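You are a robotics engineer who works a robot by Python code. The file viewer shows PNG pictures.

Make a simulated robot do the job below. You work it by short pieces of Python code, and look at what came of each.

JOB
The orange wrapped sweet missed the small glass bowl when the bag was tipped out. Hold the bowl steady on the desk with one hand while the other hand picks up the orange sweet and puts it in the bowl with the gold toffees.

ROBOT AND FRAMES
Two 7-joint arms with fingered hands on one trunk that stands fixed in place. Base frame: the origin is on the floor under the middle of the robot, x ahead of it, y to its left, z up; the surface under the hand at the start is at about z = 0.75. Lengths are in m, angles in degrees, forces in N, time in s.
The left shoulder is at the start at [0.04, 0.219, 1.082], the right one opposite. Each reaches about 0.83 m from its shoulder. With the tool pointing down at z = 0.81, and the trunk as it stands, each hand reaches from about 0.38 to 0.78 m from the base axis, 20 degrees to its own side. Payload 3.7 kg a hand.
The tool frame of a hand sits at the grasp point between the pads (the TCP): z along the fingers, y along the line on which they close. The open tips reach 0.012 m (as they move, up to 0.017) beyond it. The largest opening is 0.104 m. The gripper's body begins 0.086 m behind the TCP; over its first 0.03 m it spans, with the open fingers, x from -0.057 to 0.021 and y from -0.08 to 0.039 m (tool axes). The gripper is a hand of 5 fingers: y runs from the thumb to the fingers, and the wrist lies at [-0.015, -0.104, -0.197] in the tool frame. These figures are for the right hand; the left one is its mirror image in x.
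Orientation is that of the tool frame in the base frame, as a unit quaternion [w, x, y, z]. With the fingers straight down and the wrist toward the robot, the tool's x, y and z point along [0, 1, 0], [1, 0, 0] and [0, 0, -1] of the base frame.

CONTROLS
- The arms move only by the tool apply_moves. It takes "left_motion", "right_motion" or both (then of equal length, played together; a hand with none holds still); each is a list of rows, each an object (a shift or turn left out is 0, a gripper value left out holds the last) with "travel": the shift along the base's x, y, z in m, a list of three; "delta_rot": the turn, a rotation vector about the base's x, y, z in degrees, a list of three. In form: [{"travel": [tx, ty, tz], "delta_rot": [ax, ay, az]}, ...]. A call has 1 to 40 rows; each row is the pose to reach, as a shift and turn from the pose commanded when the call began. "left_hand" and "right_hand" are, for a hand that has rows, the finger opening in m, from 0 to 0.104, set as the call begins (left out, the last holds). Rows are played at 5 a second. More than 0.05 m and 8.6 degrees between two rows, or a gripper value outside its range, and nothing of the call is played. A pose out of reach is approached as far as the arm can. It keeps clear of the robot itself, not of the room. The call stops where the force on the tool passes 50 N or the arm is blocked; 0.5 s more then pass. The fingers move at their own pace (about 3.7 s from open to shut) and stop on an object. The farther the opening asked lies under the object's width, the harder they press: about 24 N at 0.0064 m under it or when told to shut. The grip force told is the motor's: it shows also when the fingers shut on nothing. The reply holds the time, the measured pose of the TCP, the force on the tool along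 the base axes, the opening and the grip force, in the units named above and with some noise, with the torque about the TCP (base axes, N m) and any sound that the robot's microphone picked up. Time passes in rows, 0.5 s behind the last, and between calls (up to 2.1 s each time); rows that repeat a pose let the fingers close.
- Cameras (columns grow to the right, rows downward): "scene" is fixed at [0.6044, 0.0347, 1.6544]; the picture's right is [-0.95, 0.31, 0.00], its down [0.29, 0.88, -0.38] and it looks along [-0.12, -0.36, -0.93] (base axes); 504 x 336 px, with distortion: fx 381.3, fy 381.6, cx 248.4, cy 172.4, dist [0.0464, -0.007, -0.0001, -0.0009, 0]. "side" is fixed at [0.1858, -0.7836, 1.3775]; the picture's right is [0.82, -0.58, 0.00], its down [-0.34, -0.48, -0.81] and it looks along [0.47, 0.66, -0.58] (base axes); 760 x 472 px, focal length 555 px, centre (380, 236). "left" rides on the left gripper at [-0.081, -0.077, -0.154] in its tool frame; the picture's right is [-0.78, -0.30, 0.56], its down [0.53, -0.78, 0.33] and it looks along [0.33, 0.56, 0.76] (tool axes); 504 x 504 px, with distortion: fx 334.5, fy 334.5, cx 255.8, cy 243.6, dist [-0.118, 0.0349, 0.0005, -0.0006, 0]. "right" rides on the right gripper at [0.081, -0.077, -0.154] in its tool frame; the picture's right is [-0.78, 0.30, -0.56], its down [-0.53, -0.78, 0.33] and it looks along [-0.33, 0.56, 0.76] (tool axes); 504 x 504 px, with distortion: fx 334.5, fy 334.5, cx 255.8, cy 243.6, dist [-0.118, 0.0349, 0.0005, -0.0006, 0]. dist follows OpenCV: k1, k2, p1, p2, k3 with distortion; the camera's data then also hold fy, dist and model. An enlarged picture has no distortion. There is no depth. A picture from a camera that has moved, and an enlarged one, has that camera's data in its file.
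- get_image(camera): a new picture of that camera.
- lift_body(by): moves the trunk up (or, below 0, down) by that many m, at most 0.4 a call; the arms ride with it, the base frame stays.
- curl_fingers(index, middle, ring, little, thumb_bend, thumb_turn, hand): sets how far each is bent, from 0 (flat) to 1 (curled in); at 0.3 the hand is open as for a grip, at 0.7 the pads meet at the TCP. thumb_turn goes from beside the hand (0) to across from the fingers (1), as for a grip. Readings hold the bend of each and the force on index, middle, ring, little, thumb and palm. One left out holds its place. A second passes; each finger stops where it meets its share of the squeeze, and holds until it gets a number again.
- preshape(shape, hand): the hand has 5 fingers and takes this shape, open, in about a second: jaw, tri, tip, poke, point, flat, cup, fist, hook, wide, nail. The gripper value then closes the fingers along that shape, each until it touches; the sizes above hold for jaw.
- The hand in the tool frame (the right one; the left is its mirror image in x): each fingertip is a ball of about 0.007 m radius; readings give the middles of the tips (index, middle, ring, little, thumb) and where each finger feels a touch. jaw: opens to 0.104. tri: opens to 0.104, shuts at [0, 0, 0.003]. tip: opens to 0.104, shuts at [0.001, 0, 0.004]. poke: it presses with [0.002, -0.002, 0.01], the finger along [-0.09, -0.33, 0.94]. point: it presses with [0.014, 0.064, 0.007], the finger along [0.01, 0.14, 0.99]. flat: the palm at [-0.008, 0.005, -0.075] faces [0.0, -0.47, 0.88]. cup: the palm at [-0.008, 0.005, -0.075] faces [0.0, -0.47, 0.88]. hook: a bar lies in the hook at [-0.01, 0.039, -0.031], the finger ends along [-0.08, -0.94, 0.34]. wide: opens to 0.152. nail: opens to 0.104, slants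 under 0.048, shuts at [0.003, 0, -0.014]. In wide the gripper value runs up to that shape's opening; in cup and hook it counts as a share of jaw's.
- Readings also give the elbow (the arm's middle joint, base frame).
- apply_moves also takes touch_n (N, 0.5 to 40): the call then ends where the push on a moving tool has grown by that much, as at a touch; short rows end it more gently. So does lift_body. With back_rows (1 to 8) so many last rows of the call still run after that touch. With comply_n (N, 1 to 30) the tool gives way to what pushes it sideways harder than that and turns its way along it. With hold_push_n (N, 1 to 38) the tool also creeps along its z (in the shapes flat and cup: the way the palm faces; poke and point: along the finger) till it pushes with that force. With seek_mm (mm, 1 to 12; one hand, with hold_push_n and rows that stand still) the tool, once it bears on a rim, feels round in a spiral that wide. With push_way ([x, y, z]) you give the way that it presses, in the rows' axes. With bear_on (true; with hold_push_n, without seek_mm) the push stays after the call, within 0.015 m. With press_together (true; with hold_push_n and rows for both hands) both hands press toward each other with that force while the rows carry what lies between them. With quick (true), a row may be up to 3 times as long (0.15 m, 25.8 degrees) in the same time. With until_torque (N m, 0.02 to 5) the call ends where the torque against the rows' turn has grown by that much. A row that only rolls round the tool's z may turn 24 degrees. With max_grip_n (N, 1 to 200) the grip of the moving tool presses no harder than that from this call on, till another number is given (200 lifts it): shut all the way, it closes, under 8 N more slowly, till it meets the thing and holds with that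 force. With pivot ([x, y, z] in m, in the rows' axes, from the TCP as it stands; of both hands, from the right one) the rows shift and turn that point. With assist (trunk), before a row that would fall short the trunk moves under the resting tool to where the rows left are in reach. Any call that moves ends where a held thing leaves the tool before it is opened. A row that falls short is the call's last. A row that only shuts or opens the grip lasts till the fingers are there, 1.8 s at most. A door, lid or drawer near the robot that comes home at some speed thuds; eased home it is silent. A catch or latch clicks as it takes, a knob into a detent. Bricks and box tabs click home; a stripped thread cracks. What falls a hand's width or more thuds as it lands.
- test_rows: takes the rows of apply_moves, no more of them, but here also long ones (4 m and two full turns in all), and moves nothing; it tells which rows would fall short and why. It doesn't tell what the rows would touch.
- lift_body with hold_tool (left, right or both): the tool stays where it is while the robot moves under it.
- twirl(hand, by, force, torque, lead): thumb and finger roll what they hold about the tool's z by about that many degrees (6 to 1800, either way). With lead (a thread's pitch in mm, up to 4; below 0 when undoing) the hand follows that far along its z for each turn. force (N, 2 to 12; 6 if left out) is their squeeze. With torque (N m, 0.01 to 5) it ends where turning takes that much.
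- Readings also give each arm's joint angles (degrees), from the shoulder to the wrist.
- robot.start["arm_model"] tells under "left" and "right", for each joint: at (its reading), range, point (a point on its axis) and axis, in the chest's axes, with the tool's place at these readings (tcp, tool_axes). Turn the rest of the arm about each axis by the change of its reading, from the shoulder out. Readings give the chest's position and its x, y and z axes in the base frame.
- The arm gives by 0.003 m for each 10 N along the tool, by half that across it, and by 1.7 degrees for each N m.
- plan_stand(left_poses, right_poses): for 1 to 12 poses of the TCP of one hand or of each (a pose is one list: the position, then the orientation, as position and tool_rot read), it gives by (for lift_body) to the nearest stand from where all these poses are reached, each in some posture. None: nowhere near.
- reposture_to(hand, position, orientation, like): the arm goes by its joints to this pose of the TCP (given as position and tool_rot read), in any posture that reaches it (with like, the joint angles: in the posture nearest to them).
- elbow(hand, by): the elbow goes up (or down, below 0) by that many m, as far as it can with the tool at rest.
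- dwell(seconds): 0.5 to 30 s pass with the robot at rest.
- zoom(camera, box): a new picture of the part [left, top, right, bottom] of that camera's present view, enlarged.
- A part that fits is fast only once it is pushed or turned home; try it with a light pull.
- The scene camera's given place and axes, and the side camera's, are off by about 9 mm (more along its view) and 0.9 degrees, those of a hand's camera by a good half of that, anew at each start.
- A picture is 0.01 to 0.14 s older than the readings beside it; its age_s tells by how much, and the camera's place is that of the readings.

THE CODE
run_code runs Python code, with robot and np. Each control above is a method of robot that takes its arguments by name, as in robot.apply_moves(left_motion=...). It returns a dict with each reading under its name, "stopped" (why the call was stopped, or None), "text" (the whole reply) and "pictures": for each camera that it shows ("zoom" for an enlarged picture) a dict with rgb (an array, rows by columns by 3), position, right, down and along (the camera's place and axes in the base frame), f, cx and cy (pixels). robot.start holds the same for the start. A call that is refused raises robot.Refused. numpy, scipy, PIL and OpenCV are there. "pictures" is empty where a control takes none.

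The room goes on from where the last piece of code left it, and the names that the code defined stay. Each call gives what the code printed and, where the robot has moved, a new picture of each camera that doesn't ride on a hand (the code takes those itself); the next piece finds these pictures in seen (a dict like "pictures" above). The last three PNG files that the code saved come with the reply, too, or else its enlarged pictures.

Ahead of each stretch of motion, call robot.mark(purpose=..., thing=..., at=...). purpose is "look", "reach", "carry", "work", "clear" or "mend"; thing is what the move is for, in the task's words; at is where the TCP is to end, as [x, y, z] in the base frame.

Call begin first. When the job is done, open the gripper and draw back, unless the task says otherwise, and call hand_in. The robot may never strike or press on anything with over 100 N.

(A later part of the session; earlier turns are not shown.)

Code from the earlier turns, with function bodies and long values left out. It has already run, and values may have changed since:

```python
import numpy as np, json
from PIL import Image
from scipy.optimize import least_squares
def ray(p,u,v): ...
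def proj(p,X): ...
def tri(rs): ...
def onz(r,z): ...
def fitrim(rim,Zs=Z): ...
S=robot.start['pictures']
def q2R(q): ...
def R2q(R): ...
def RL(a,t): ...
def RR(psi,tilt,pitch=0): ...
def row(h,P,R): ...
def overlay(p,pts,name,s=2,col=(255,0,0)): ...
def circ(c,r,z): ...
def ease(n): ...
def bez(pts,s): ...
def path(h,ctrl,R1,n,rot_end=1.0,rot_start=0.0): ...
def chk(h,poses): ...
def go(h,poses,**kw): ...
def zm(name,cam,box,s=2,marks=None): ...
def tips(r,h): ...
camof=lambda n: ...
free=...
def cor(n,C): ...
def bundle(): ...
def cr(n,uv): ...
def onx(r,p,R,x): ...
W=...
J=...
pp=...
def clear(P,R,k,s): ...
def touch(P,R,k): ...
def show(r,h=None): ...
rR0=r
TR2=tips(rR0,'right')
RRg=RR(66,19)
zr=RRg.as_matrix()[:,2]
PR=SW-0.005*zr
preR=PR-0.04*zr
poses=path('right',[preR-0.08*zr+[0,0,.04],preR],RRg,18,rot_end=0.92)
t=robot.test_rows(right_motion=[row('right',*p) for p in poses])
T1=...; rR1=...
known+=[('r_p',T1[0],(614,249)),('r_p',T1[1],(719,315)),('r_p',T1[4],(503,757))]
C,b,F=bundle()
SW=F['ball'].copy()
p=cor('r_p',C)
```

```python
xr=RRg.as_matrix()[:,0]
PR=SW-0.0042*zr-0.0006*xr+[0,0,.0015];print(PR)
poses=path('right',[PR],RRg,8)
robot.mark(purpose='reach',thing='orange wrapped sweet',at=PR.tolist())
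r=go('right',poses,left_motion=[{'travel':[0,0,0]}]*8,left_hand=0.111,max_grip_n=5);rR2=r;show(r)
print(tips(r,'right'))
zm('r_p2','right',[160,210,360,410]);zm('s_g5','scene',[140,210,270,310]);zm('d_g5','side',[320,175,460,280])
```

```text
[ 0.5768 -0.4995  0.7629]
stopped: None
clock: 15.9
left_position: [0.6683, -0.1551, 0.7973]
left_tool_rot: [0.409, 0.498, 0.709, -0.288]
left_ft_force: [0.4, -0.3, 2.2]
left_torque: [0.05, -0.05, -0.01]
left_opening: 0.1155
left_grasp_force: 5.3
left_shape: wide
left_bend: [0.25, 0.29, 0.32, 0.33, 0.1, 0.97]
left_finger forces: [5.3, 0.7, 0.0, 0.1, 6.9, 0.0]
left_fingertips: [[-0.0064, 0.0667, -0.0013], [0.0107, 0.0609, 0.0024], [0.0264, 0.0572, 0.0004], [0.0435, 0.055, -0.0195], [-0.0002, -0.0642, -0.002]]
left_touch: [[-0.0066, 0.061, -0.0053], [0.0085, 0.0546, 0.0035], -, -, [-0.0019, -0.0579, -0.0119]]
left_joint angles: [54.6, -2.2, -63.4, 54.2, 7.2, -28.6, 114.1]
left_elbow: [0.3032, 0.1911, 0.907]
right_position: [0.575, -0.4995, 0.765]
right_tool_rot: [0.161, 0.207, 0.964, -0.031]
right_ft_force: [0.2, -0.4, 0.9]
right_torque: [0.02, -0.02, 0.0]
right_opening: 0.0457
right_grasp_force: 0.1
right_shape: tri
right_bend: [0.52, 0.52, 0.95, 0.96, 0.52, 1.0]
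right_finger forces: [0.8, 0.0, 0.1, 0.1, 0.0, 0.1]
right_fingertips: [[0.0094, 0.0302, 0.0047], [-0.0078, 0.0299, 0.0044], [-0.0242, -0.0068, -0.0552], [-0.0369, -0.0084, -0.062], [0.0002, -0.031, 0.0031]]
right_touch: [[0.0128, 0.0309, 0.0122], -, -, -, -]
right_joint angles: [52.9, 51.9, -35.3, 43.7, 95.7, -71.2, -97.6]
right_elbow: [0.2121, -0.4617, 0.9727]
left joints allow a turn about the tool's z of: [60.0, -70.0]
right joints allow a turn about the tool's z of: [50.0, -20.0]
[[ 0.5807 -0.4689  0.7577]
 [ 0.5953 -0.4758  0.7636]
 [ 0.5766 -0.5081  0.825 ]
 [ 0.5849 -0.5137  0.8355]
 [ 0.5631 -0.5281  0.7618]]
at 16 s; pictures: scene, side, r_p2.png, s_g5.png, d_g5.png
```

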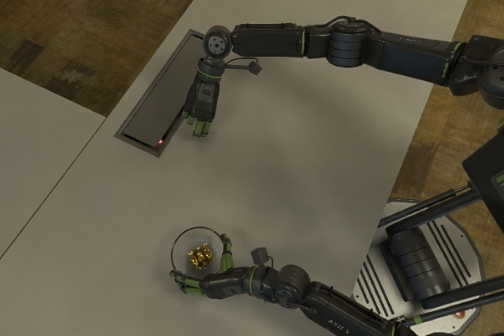

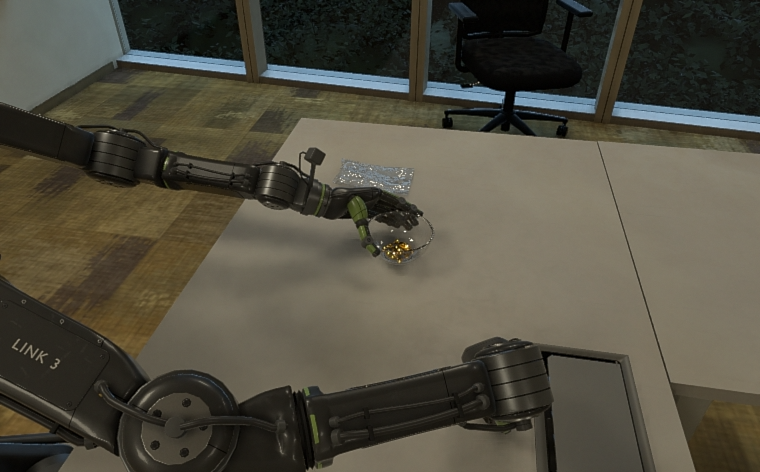

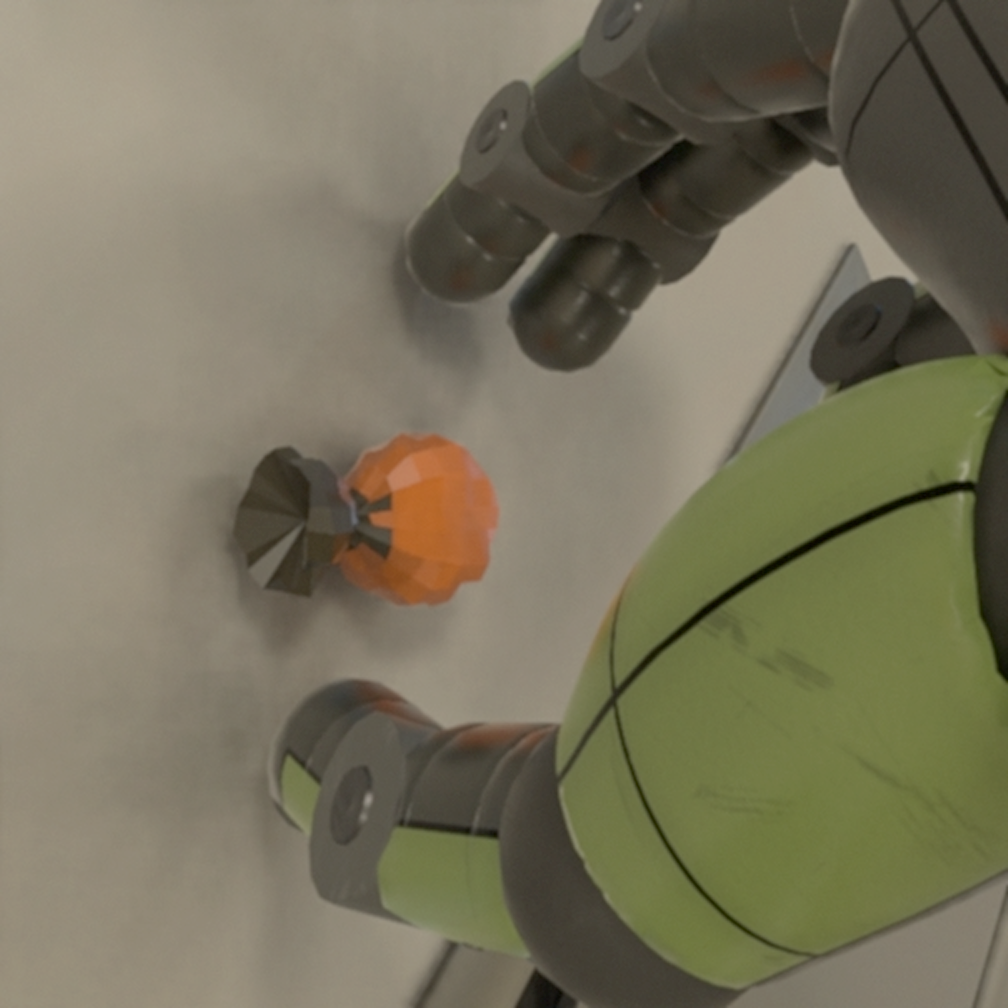

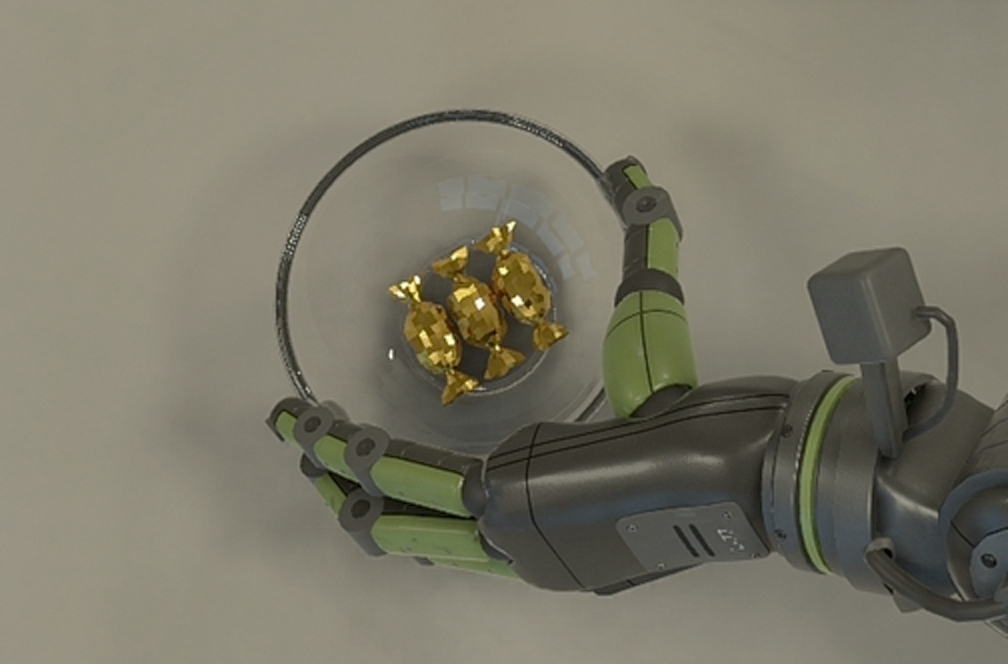

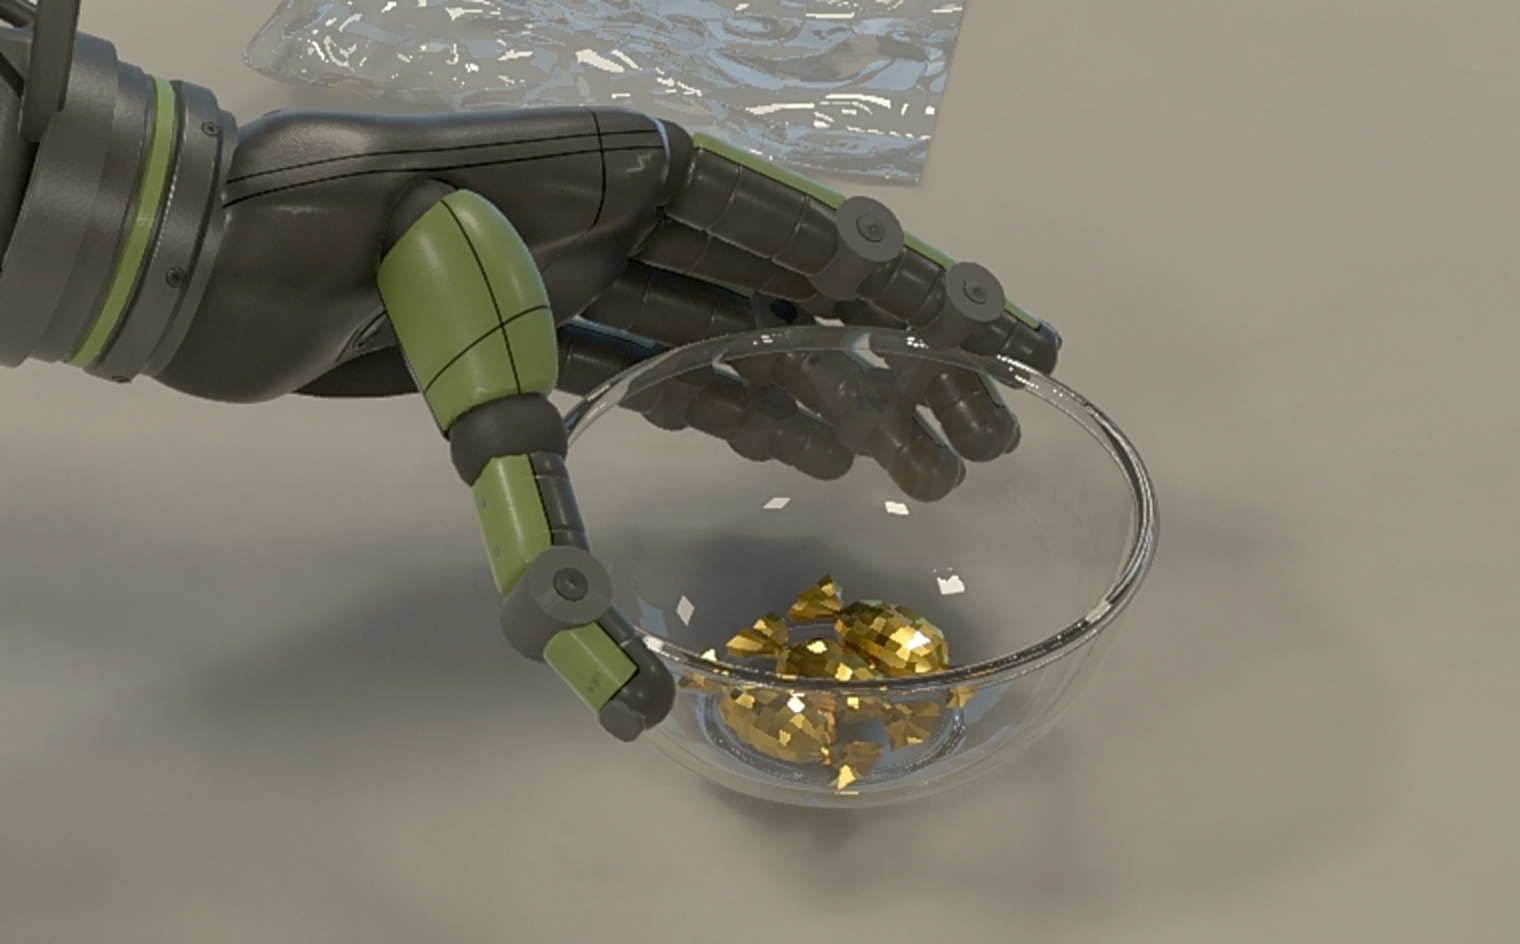

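```python
PG=PR+[-.0012,0.0003,.0024]
r=go('right',[(PG,RRg)]*8,right_hand=0.0,max_grip_n=5);rR3=r;show(r)
zm('r_p3','right',[160,210,360,410])
```

```text
stopped: None
clock: 18.0
left_position: [0.6684, -0.155, 0.7973]
left_tool_rot: [0.409, 0.498, 0.708, -0.288]
left_ft_force: [0.0, 0.0, 3.0]
left_mean force: [-0.28, 0.09, 2.57]
left_torque: [0.02, -0.03, 0.02]
left_opening: 0.1149
left_grasp_force: 4.9
left_shape: wide
left_bend: [0.25, 0.29, 0.32, 0.33, 0.11, 0.97]
left_finger forces: [5.1, 0.9, 0.1, 0.0, 6.3, 0.1]
left_fingertips: [[-0.0072, 0.0662, -0.0005], [0.0109, 0.0603, 0.0015], [0.0264, 0.0572, 0.0004], [0.0435, 0.055, -0.0195], [-0.0001, -0.065, -0.0019]]
left_touch: [[-0.0071, 0.0611, -0.0062], [0.0091, 0.0551, 0.003], -, -, [-0.0018, -0.0577, -0.0166]]
left_joint angles: [54.6, -2.2, -63.4, 54.1, 7.2, -28.5, 114.0]
left_elbow: [0.3032, 0.1911, 0.907]
right_position: [0.5731, -0.4981, 0.7655]
right_tool_rot: [0.161, 0.208, 0.964, -0.031]
right_ft_force: [0.3, 0.2, 0.5]
right_mean force: [-0.2, -0.1, 0.45]
right_torque: [-0.01, -0.02, -0.01]
right_opening: 0.0093
right_grasp_force: 4.6
right_shape: tri
right_bend: [0.68, 0.67, 0.97, 0.98, 0.64, 1.0]
right_finger forces: [2.2, 2.5, 0.0, 0.1, 3.7, 0.0]
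right_fingertips: [[0.0075, 0.0088, 0.004], [-0.0087, 0.0102, 0.004], [-0.0247, -0.0067, -0.0568], [-0.0364, -0.0076, -0.0643], [0.0007, -0.0152, 0.0033]]
right_touch: [[0.0059, 0.0048, 0.0047], [-0.0043, 0.0066, 0.0089], -, -, [-0.0006, -0.0109, 0.0065]]
right_joint angles: [52.5, 52.4, -35.1, 45.0, 95.7, -71.1, -96.8]
right_elbow: [0.2114, -0.4624, 0.9678]
right joints allow a turn about the tool's z of: [50.0, -20.0]
at 18 s; pictures: scene, side, r_p3.png
```

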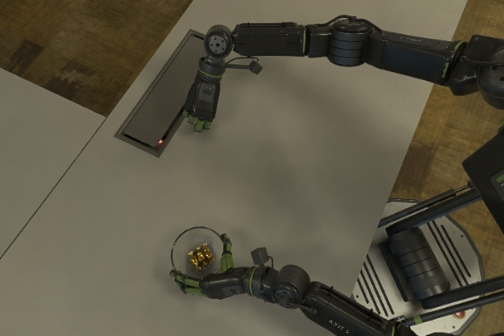

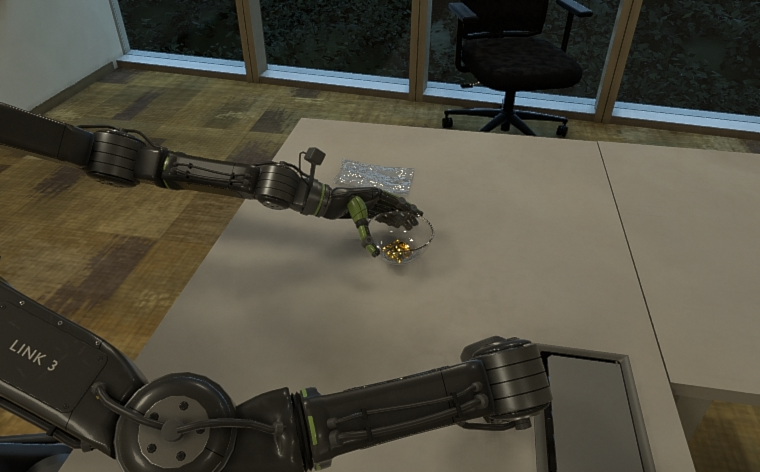

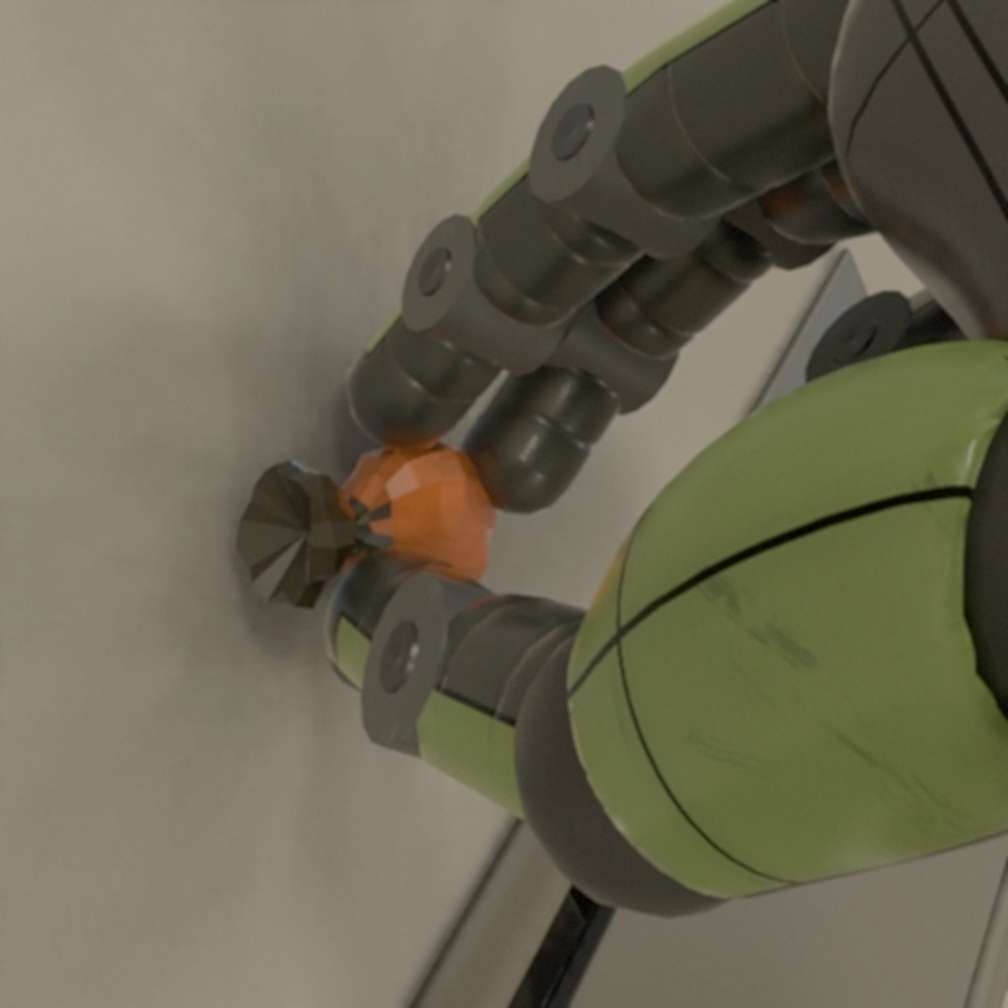

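```python
pts=[(277,305),(468,109),(330,170),(590,155),(296,390),(395,122)]
Q=np.array([onz(cr('s_g5',uv),b[2]) for uv in pts])
s=least_squares(lambda x:np.linalg.norm(Q[:,:2]-x,axis=1)-.0617,b[:2]);bc=np.array([*s.x,0.805]);print(bc,s.fun)
def chain(j,r0,r1,n=8):
    j=np.array(j);p=np.vstack([np.linspace(a,c,n) for a,c in zip(j[:-1],j[1:])]);return np.c_[p,np.linspace(r0,r1,len(p))]
def palm(sg):
    return np.vstack([chain([(sg*x,.022,-.085),(sg*(x*.6-.006),-.045,-.125)],.015,.02) for x in (.008,-.01,-.028,-.044)]+[chain([(-sg*.015,-.06,-.14),(-sg*.015,-.104,-.197)],.04,.05),np.array([[sg*.081,-.077,-.154,.028]])])
LH=np.vstack([chain(np.array(W[k])*(1-s_)+np.array(J[k])*s_,*( (.017,.008) if k=='t' else (.011,.008))) for k,s_ in zip('timrl',(.8,.7,.95,1.05,1.1))]+[palm(-1)])
LH[:,:3]=np.array(rR3['left_position'])+q2R(rR3['left_tool_rot']).apply(LH[:,:3])
RH=np.vstack([chain([(.011,.031,-.078),(.01,.032,-.036),(.009,.025,-.012),(.009,.022,.0045)],.011,.008),
chain([(-.01,.034,-.081),(-.009,.049,-.035),(-.008,.036,-.008),(-.008,.022,.0045)],.011,.008),
chain([(-.029,.028,-.08),(-.028,.025,-.036),(-.026,-.002,-.038),(-.025,-.007,-.056)],.011,.008),
chain([(-.047,.02,-.079),(-.044,.017,-.046),(-.04,-.003,-.048),(-.037,-.008,-.064)],.011,.008),
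chain([(0,-.03,-.095),(0,-.04,-.054),(0,-.032,-.02),(0,-.023,.003)],.017,.008),palm(1)])
pin=np.vstack([pp,pp-[.004,-.001]])
def clr(P,R):
    X=P+R.apply(RH[:,:3])
    dl=(np.linalg.norm(X[:,None]-LH[None,:,:3],axis=2)-RH[:,3:4]-LH[None,:,3]).min()
    rz=np.stack([np.linalg.norm(X[:,:2]-bc[:2],axis=1),X[:,2]-bc[2]],1)
    db=(np.linalg.norm(rz[:,None]-pin[None],axis=2).min(1)-RH[:,3]).min()
    return dl,db
out=[]
for psi in (66,80,95):
  for t in (5,15):
    for pi in (-10,0,10):
      R=RR(psi,t,pi);best=None
      for dx in np.arange(-.016,.017,.004):
        for dy in np.arange(-.02,.001,.004):
            if np.hypot(dx,dy)>.0205: continue
            P=np.array([bc[0]+dx,bc[1]+dy,.793]);c=clr(P,R)
            if best is None or min(c)>best[0]:best=(min(c),dx,dy,c)
      print(psi,t,pi,np.round(best[:3],4),np.round(best[3],4))
```

```text
[ 0.6696 -0.1546  0.805 ] [-0.0005 -0.0003 -0.0001 -0.0002  0.0003  0.0006]
66 5 -10 [ 0.0019 -0.016  -0.008 ] [0.0026 0.0019]
66 5 0 [ 0.0011 -0.012  -0.004 ] [0.0011 0.0017]
66 5 10 [ 0.0021  0.     -0.004 ] [0.0024 0.0021]
66 15 -10 [ 0.0027 -0.008  -0.012 ] [0.0027 0.0027]
66 15 0 [ 0.0008 -0.004  -0.008 ] [0.0008 0.0021]
66 15 10 [ 0.0015  0.     -0.004 ] [0.0027 0.0015]
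80 5 -10 [ 0.0037 -0.016  -0.008 ] [0.0059 0.0037]
80 5 0 [ 0.0043 -0.016   0.    ] [0.0043 0.0045]
80 5 10 [ 0.003 -0.008  0.   ] [0.0034 0.003 ]
80 15 -10 [ 0.0044 -0.004  -0.012 ] [0.0056 0.0044]
80 15 0 [ 0.0039 -0.008  -0.004 ] [0.0052 0.0039]
80 15 10 [ 0.0029 -0.004   0.    ] [0.004  0.0029]
95 5 -10 [ 0.0054  0.     -0.012 ] [0.0061 0.0054]
95 5 0 [ 0.0065 -0.008  -0.004 ] [0.0065 0.0066]
95 5 10 [ 0.0051 -0.004   0.    ] [0.0058 0.0051]
95 15 -10 [ 0.005  0.    -0.012] [0.0082 0.005 ]
95 15 0 [ 0.0067  0.     -0.004 ] [0.007  0.0067]
95 15 10 [0.0045 0.004  0.    ] [0.0052 0.0045]
at 18 s; pictures: none, as the robot has not moved
```

```python
for psi,t in [(95,19),(102,19),(108,19)]:
  for z in (.793,.798):
      R=RR(psi,t,0);best=None
      for dx in np.arange(-.008,.017,.002):
        for dy in np.arange(-.014,.001,.002):
            P=np.array([bc[0]+dx,bc[1]+dy,z]);c=clr(P,R)
            if best is None or min(c)>best[0]:best=(min(c),dx,dy,c,P)
      P=best[4]
      tx=robot.test_rows(right_motion=[row('right',PG+[0,0,.06],RRg),row('right',P+[0,-.03,.06],R),row('right',P,R)])['text'].split('\n')[0]
      print(psi,t,z,np.round(best[:3],4),np.round(best[3],4),np.linalg.norm(P+R.apply([-0.015,-0.104,-0.197])-[.04,-.219,1.082]).round(3),tx)
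```

```text
95 19 0.793 [ 0.0065  0.004  -0.004 ] [0.0071 0.0065] 0.603 every row is in reach
95 19 0.798 [ 0.0068  0.004  -0.006 ] [0.007  0.0068] 0.602 every row is in reach
102 19 0.793 [ 0.0067  0.008  -0.002 ] [0.0068 0.0067] 0.62 right hand would fall short: row 2, 3 (row 2: the arm is stretched; short by 0.003 m and 0.0 degrees; the last pose is in reach with the trunk moved by -0.05 m; with assist the robot looks for a place from which the rows are in reach)
102 19 0.798 [ 0.0076  0.002  -0.004 ] [0.0076 0.0083] 0.614 every row is in reach
108 19 0.793 [ 0.0072  0.006  -0.002 ] [0.0087 0.0072] 0.63 right hand would fall short: row 2, 3 (row 2: joint 4 at its end (1 is at the shoulder); short by 0.028 m and 4.0 degrees; no clear posture reaches the last pose from here; it does with the tool turned by [9.0, -29.0, 0.0] degrees about the base axes; with assist the robot looks for a place from which the rows are in reach)
108 19 0.798 [ 0.008  0.004 -0.002] [0.008  0.0092] 0.627 right hand would fall short: row 2, 3 (row 2: the arm is stretched; short by 0.022 m and 3.0 degrees; no clear posture reaches the last pose from here; it does with the tool turned by [9.0, -29.0, 0.0] degrees about the base axes; with assist the robot looks for a place from which the rows are in reach)
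at 18 s; pictures: scene, side
```

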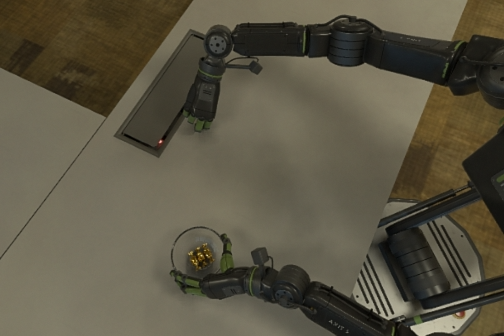

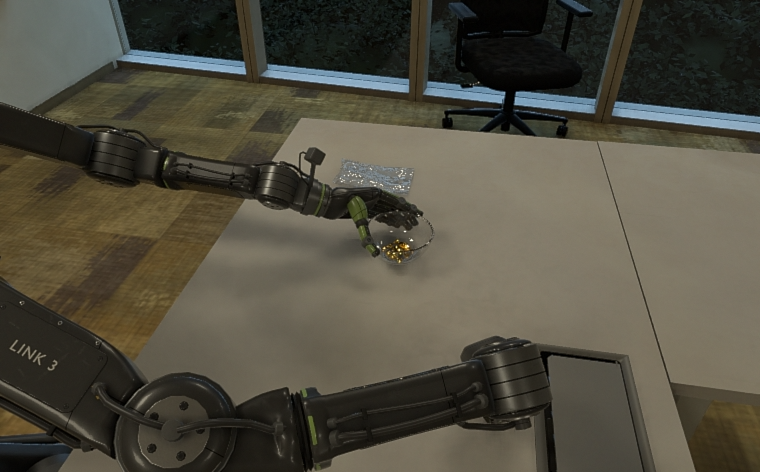

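```python
RRb=RR(92,19);PB=np.array([bc[0]+.003,bc[1]-.005,.794]);preB=np.array([bc[0]-.004,bc[1]-.016,.842])
robot.mark(purpose='carry',thing='orange wrapped sweet',at=PB.tolist())
up=PG+[-.002,.002,.025]
r=go('right',path('right',[up],RRg,4));show(r,'left')
zm('r_c0','right',[160,210,360,410])
ff=r['right_finger forces']
if r['stopped'] is None and ff[4]>2 and r['right_opening']>0.007:
    poses=path('right',[up+[0,.03,.07],preB+[-.01,-.07,.04],preB],RRb,16,rot_start=.15)
    cl=np.array([clr(*p) for p in poses]);print(chk('right',poses),cl.min(0))
    t=robot.test_rows(right_motion=[row('right',*p) for p in poses]);print(t['text'])
    if 'every row' in t['text'] and cl.min()>.006:
        r=go('right',poses);rR4=r;show(r)
        zm('r_c','right',[120,170,400,450]);zm('l_c','left',[130,150,450,500]);zm('d_c','side',[320,165,480,285])
```

```text
stopped: None
clock: 19.1
left_position: [0.6685, -0.1549, 0.7975]
left_tool_rot: [0.409, 0.498, 0.708, -0.288]
left_ft_force: [0.2, 0.6, 2.8]
left_torque: [0.03, -0.08, -0.02]
left_opening: 0.1136
left_grasp_force: 5.4
left_shape: wide
left_bend: [0.23, 0.29, 0.32, 0.33, 0.11, 0.97]
left_finger forces: [5.1, 0.9, 0.0, 0.0, 5.9, 0.1]
left_fingertips: [[-0.0069, 0.0677, -0.001], [0.0109, 0.0603, 0.0015], [0.0264, 0.0572, 0.0004], [0.0435, 0.055, -0.0195], [-0.0001, -0.065, -0.0019]]
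left_touch: [[-0.006, 0.06, -0.007], [0.009, 0.0549, 0.0027], -, -, [-0.0014, -0.0583, -0.0156]]
left_joint angles: [54.6, -2.2, -63.4, 54.1, 7.1, -28.5, 114.1]
left_elbow: [0.3032, 0.1911, 0.907]
(np.float64(0.04281909094290595), np.float64(2.983734336717257)) [0.0249 0.0267]
every row is in reach
right fingertips at the last pose, as now bent (base frame): [[0.657, -0.16, 0.838], [0.674, -0.159, 0.843], [0.667, -0.175, 0.912], [0.677, -0.175, 0.921], [0.666, -0.184, 0.841]]
stopped: stopped in row 10 (right hand): the held thing left the tool; the commanded pose is now the measured one
clock: 21.5
left_position: [0.6685, -0.1552, 0.7975]
left_tool_rot: [0.409, 0.498, 0.708, -0.288]
left_ft_force: [-0.1, 1.6, 2.8]
left_torque: [0.03, -0.09, 0.04]
left_opening: 0.1136
left_grasp_force: 4.8
left_shape: wide
left_bend: [0.23, 0.29, 0.32, 0.33, 0.11, 0.97]
left_finger forces: [5.4, 1.0, 0.0, 0.0, 5.7, 0.0]
left_fingertips: [[-0.0069, 0.0677, -0.001], [0.0109, 0.0603, 0.0015], [0.0264, 0.0572, 0.0004], [0.0435, 0.055, -0.0195], [-0.0001, -0.065, -0.0019]]
left_touch: [[-0.0062, 0.0609, -0.0066], [0.0082, 0.0552, 0.0032], -, -, [-0.001, -0.0585, -0.0155]]
left_joint angles: [54.5, -2.3, -63.4, 54.1, 6.9, -28.6, 114.1]
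left_elbow: [0.3032, 0.1911, 0.907]
right_position: [0.6269, -0.3052, 0.8635]
right_tool_rot: [0.164, 0.09, 0.982, -0.013]
right_ft_force: [0.5, 0.3, -1.4]
right_torque: [0.0, 0.02, -0.03]
right_opening: 0.0
right_grasp_force: 2.5
right_shape: tri
right_bend: [0.7, 0.71, 0.95, 0.96, 0.7, 1.0]
right_finger forces: [0.1, 0.1, 0.1, 0.0, 0.1, 0.1]
right_fingertips: [[0.009, 0.0045, 0.0042], [-0.0081, 0.0029, 0.0038], [-0.0254, -0.0072, -0.0555], [-0.0358, -0.0083, -0.0617], [0.0004, -0.0078, 0.0031]]
right_joint angles: [65.6, 41.6, -44.2, 60.6, 89.6, -76.6, -78.0]
right_elbow: [0.272, -0.4195, 0.9934]
right joints allow a turn about the tool's z of: [240.0, -40.0]
stopped in row 10 (right hand): the held thing left the tool; the commanded pose is now the measured one
at 22 s; pictures: scene, side, r_c.png, l_c.png, d_c.png
```

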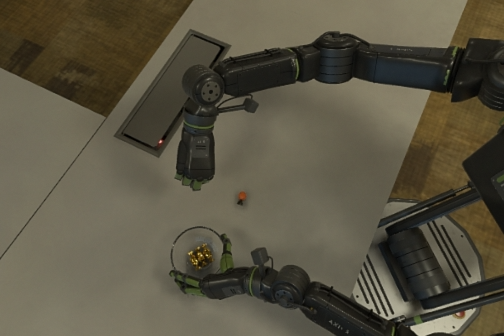

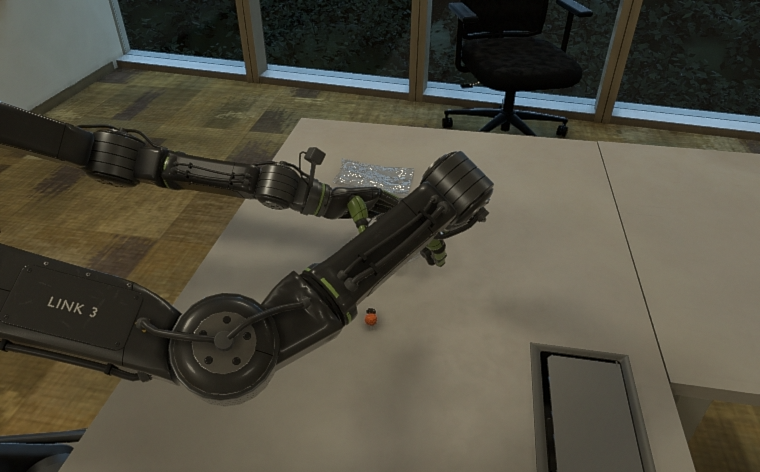

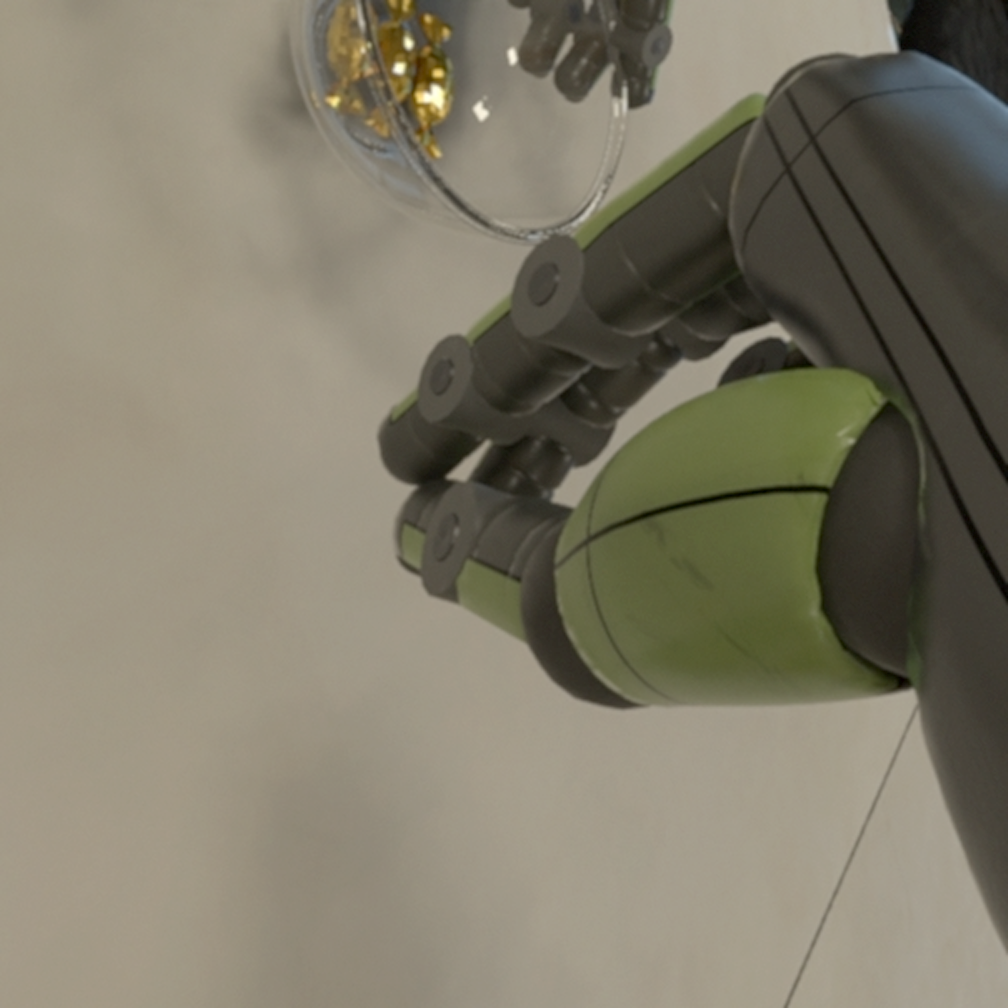

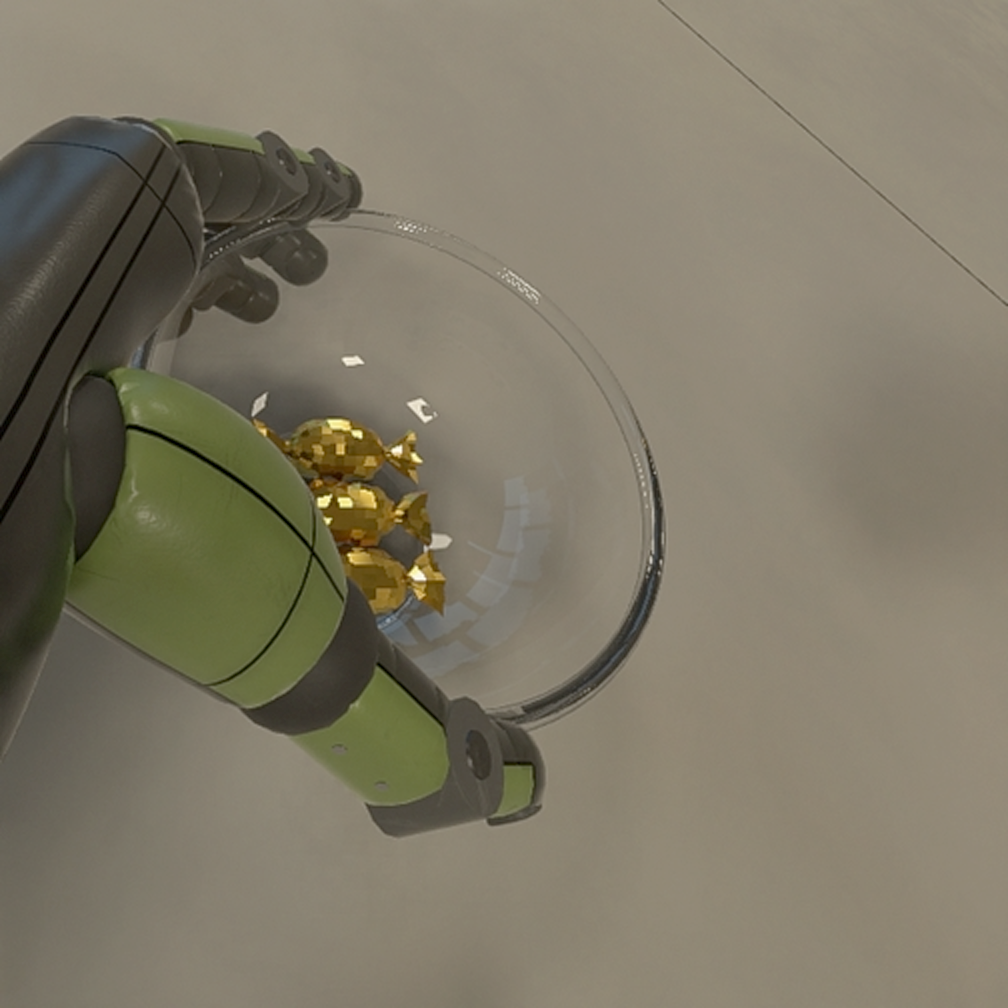

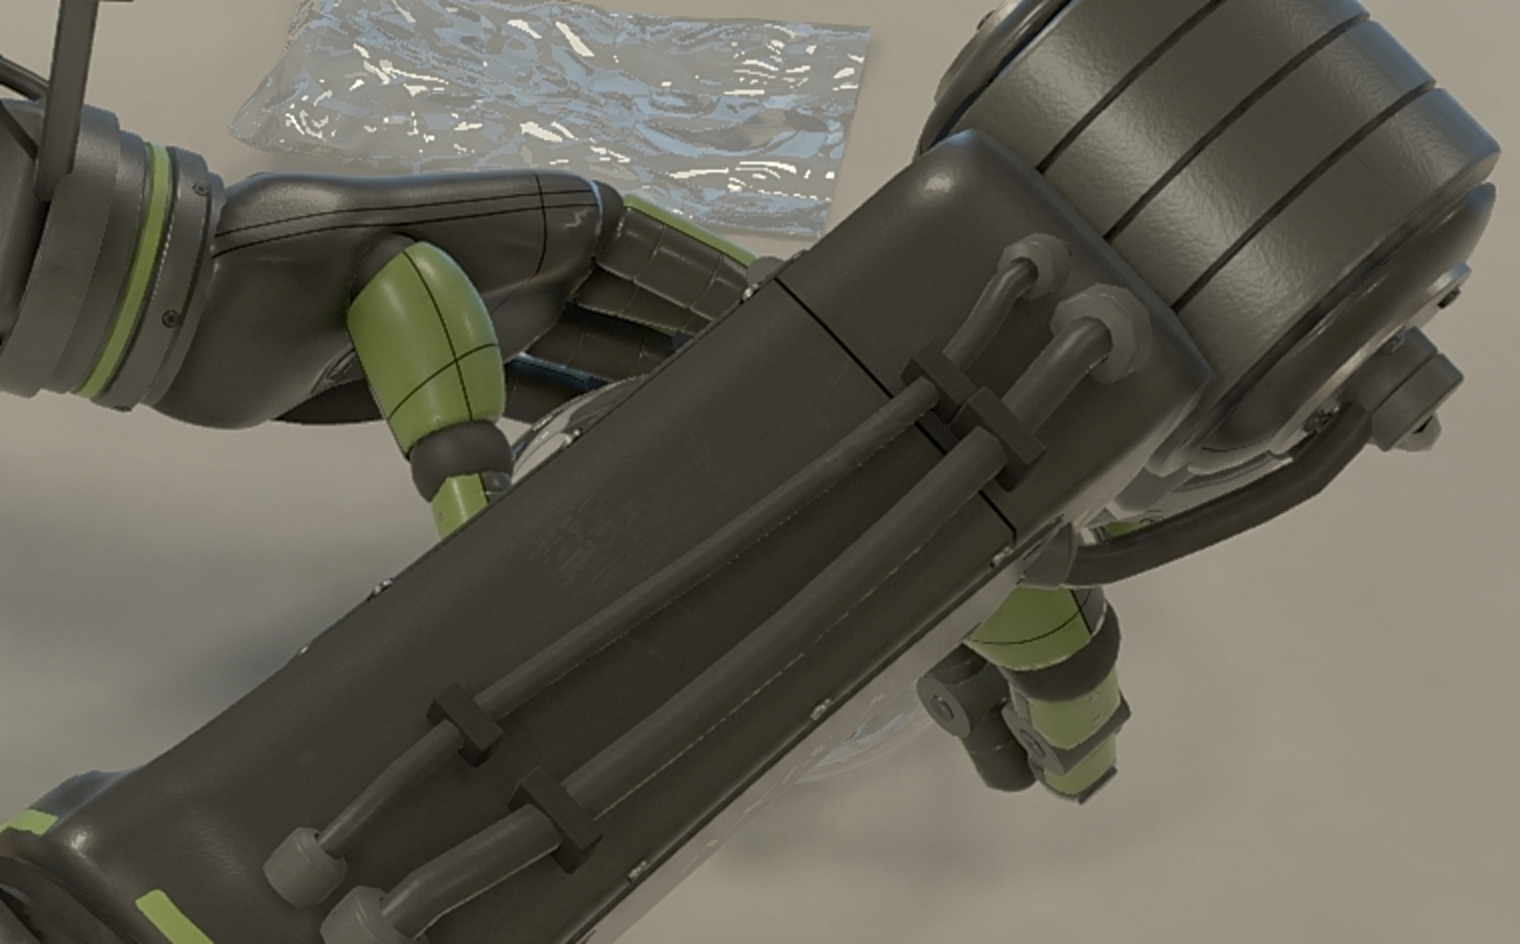

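```python
Image.open('r_c0.png').save('r_c0b.png')
zm('s_sw2','scene',[212,178,272,218]);r=zm('d_sw2','side',[331,287,411,347]);print(r.keys())
```

```text
dict_keys(['stopped', 'text', '7.87 times; it has an f, cx and cy of its own', 'pictures'])
at 22 s; pictures: r_c0b.png, s_sw2.png, d_sw2.png
```

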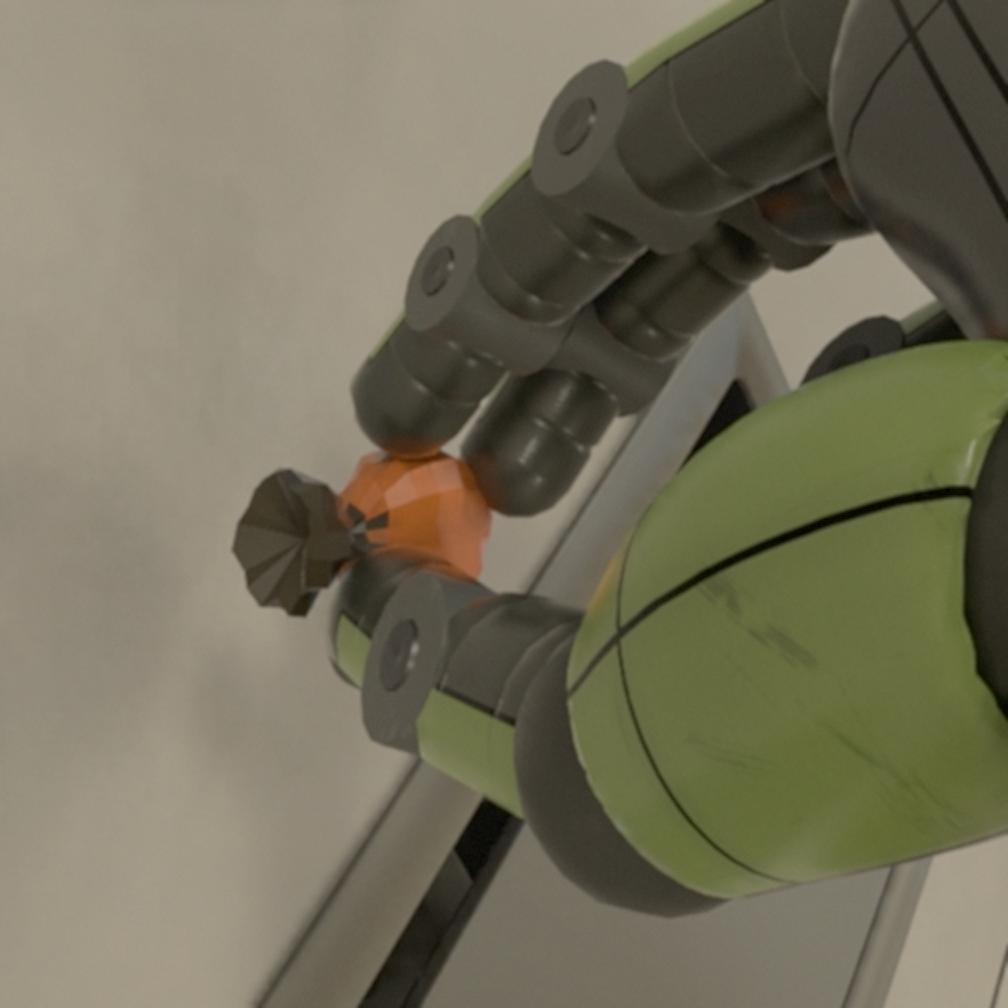

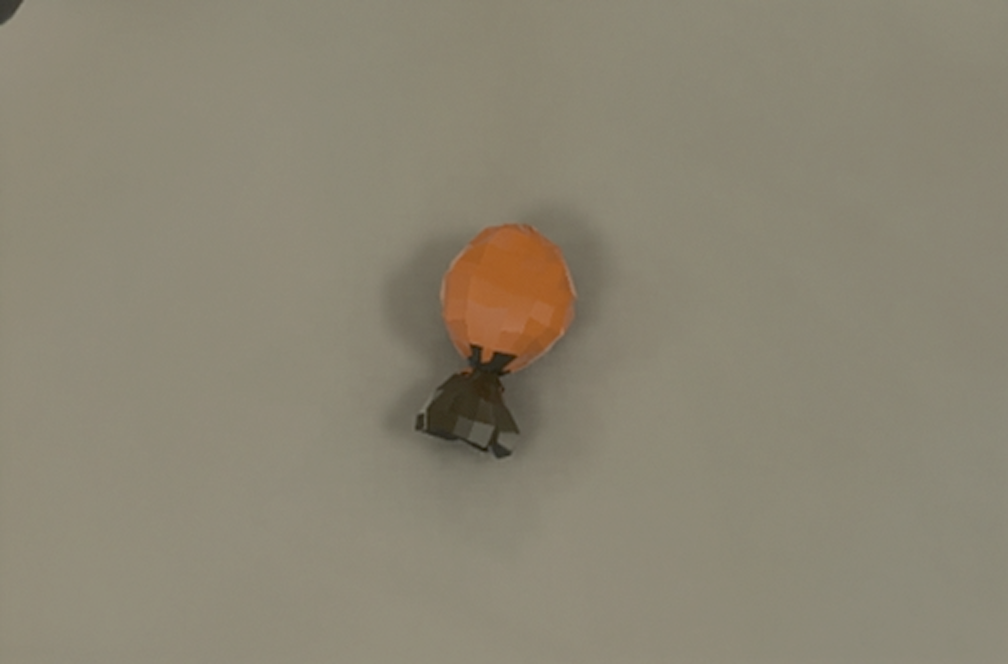

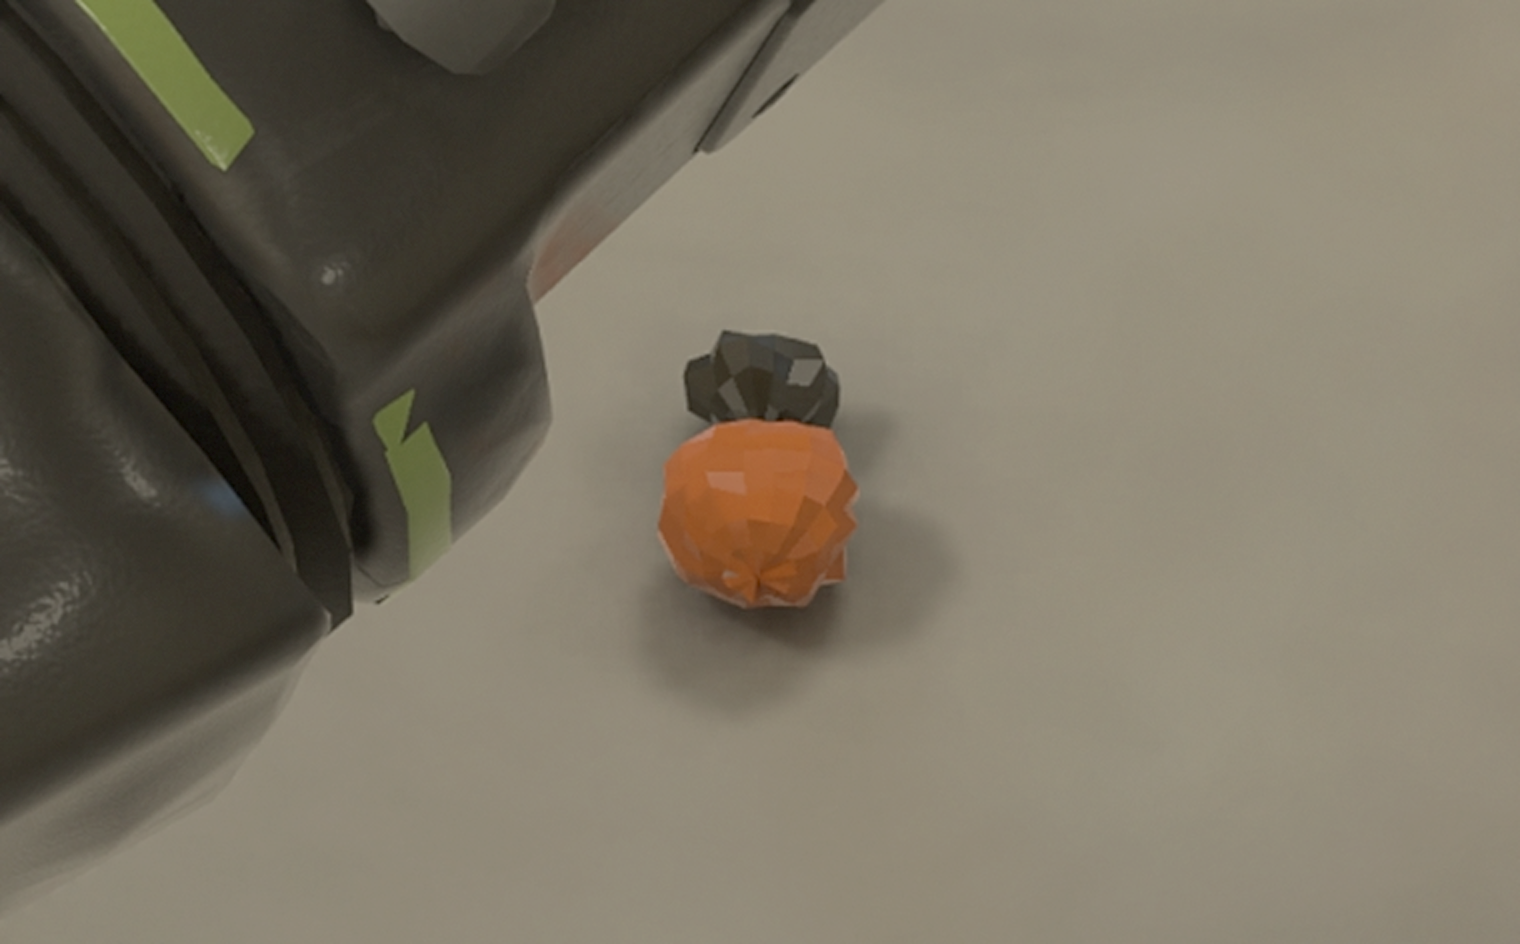

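```python
rs=[cr('s_sw2',(509,296)),cr('d_sw2',(758,513))];SW2,e=tri(rs);print(SW2,e,[onz(x,.758) for x in rs])
rs=[cr('s_sw2',(471,418)),cr('d_sw2',(762,388))];TL2,e=tri(rs);print(TL2,e)
print('tail az',np.degrees(np.arctan2(*(TL2-SW2)[[1,0]])))
print(tri([cr('s_sw2',(520,224)),cr('d_sw2',(757,580))]))
for psi in (146,140,135,130,-10,-25):
    R=RR(psi,0);P=np.array([SW2[0],SW2[1],.761])
    tx=robot.test_rows(right_motion=[row('right',P+[0,0,.04],R),row('right',P,R),row('right',P+[.004,0,-.003],R)])['text'].split('\n')[0]
    print(psi,np.round(clr(P,R),3),np.round(clr(P+[0,0,.04],R),3),np.linalg.norm(P+R.apply([-0.015,-0.104,-0.197])-[.04,-.219,1.082]).round(3),tx)
```

```text
[ 0.533  -0.2679  0.7578] [0.0002, 0.0002] [array([ 0.5329, -0.2677,  0.758 ]), array([ 0.5331, -0.2682,  0.758 ])]
[ 0.5442 -0.2521  0.756 ] [0.0003, 0.0003]
tail az 54.91280950929734
(array([ 0.5275, -0.2772,  0.7596]), [0.0006, 0.0006])
146 [0.062 0.068] [0.075 0.079] 0.608 every row is in reach
140 [0.059 0.067] [0.073 0.078] 0.604 every row is in reach
135 [0.057 0.065] [0.071 0.076] 0.601 every row is in reach
130 [0.055 0.063] [0.07  0.074] 0.597 every row is in reach
-10 [0.071 0.078] [0.068 0.083] 0.41 every row is in reach
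-25 [0.044 0.084] [0.04  0.089] 0.412 every row is in reach
at 22 s; pictures: scene, side
```

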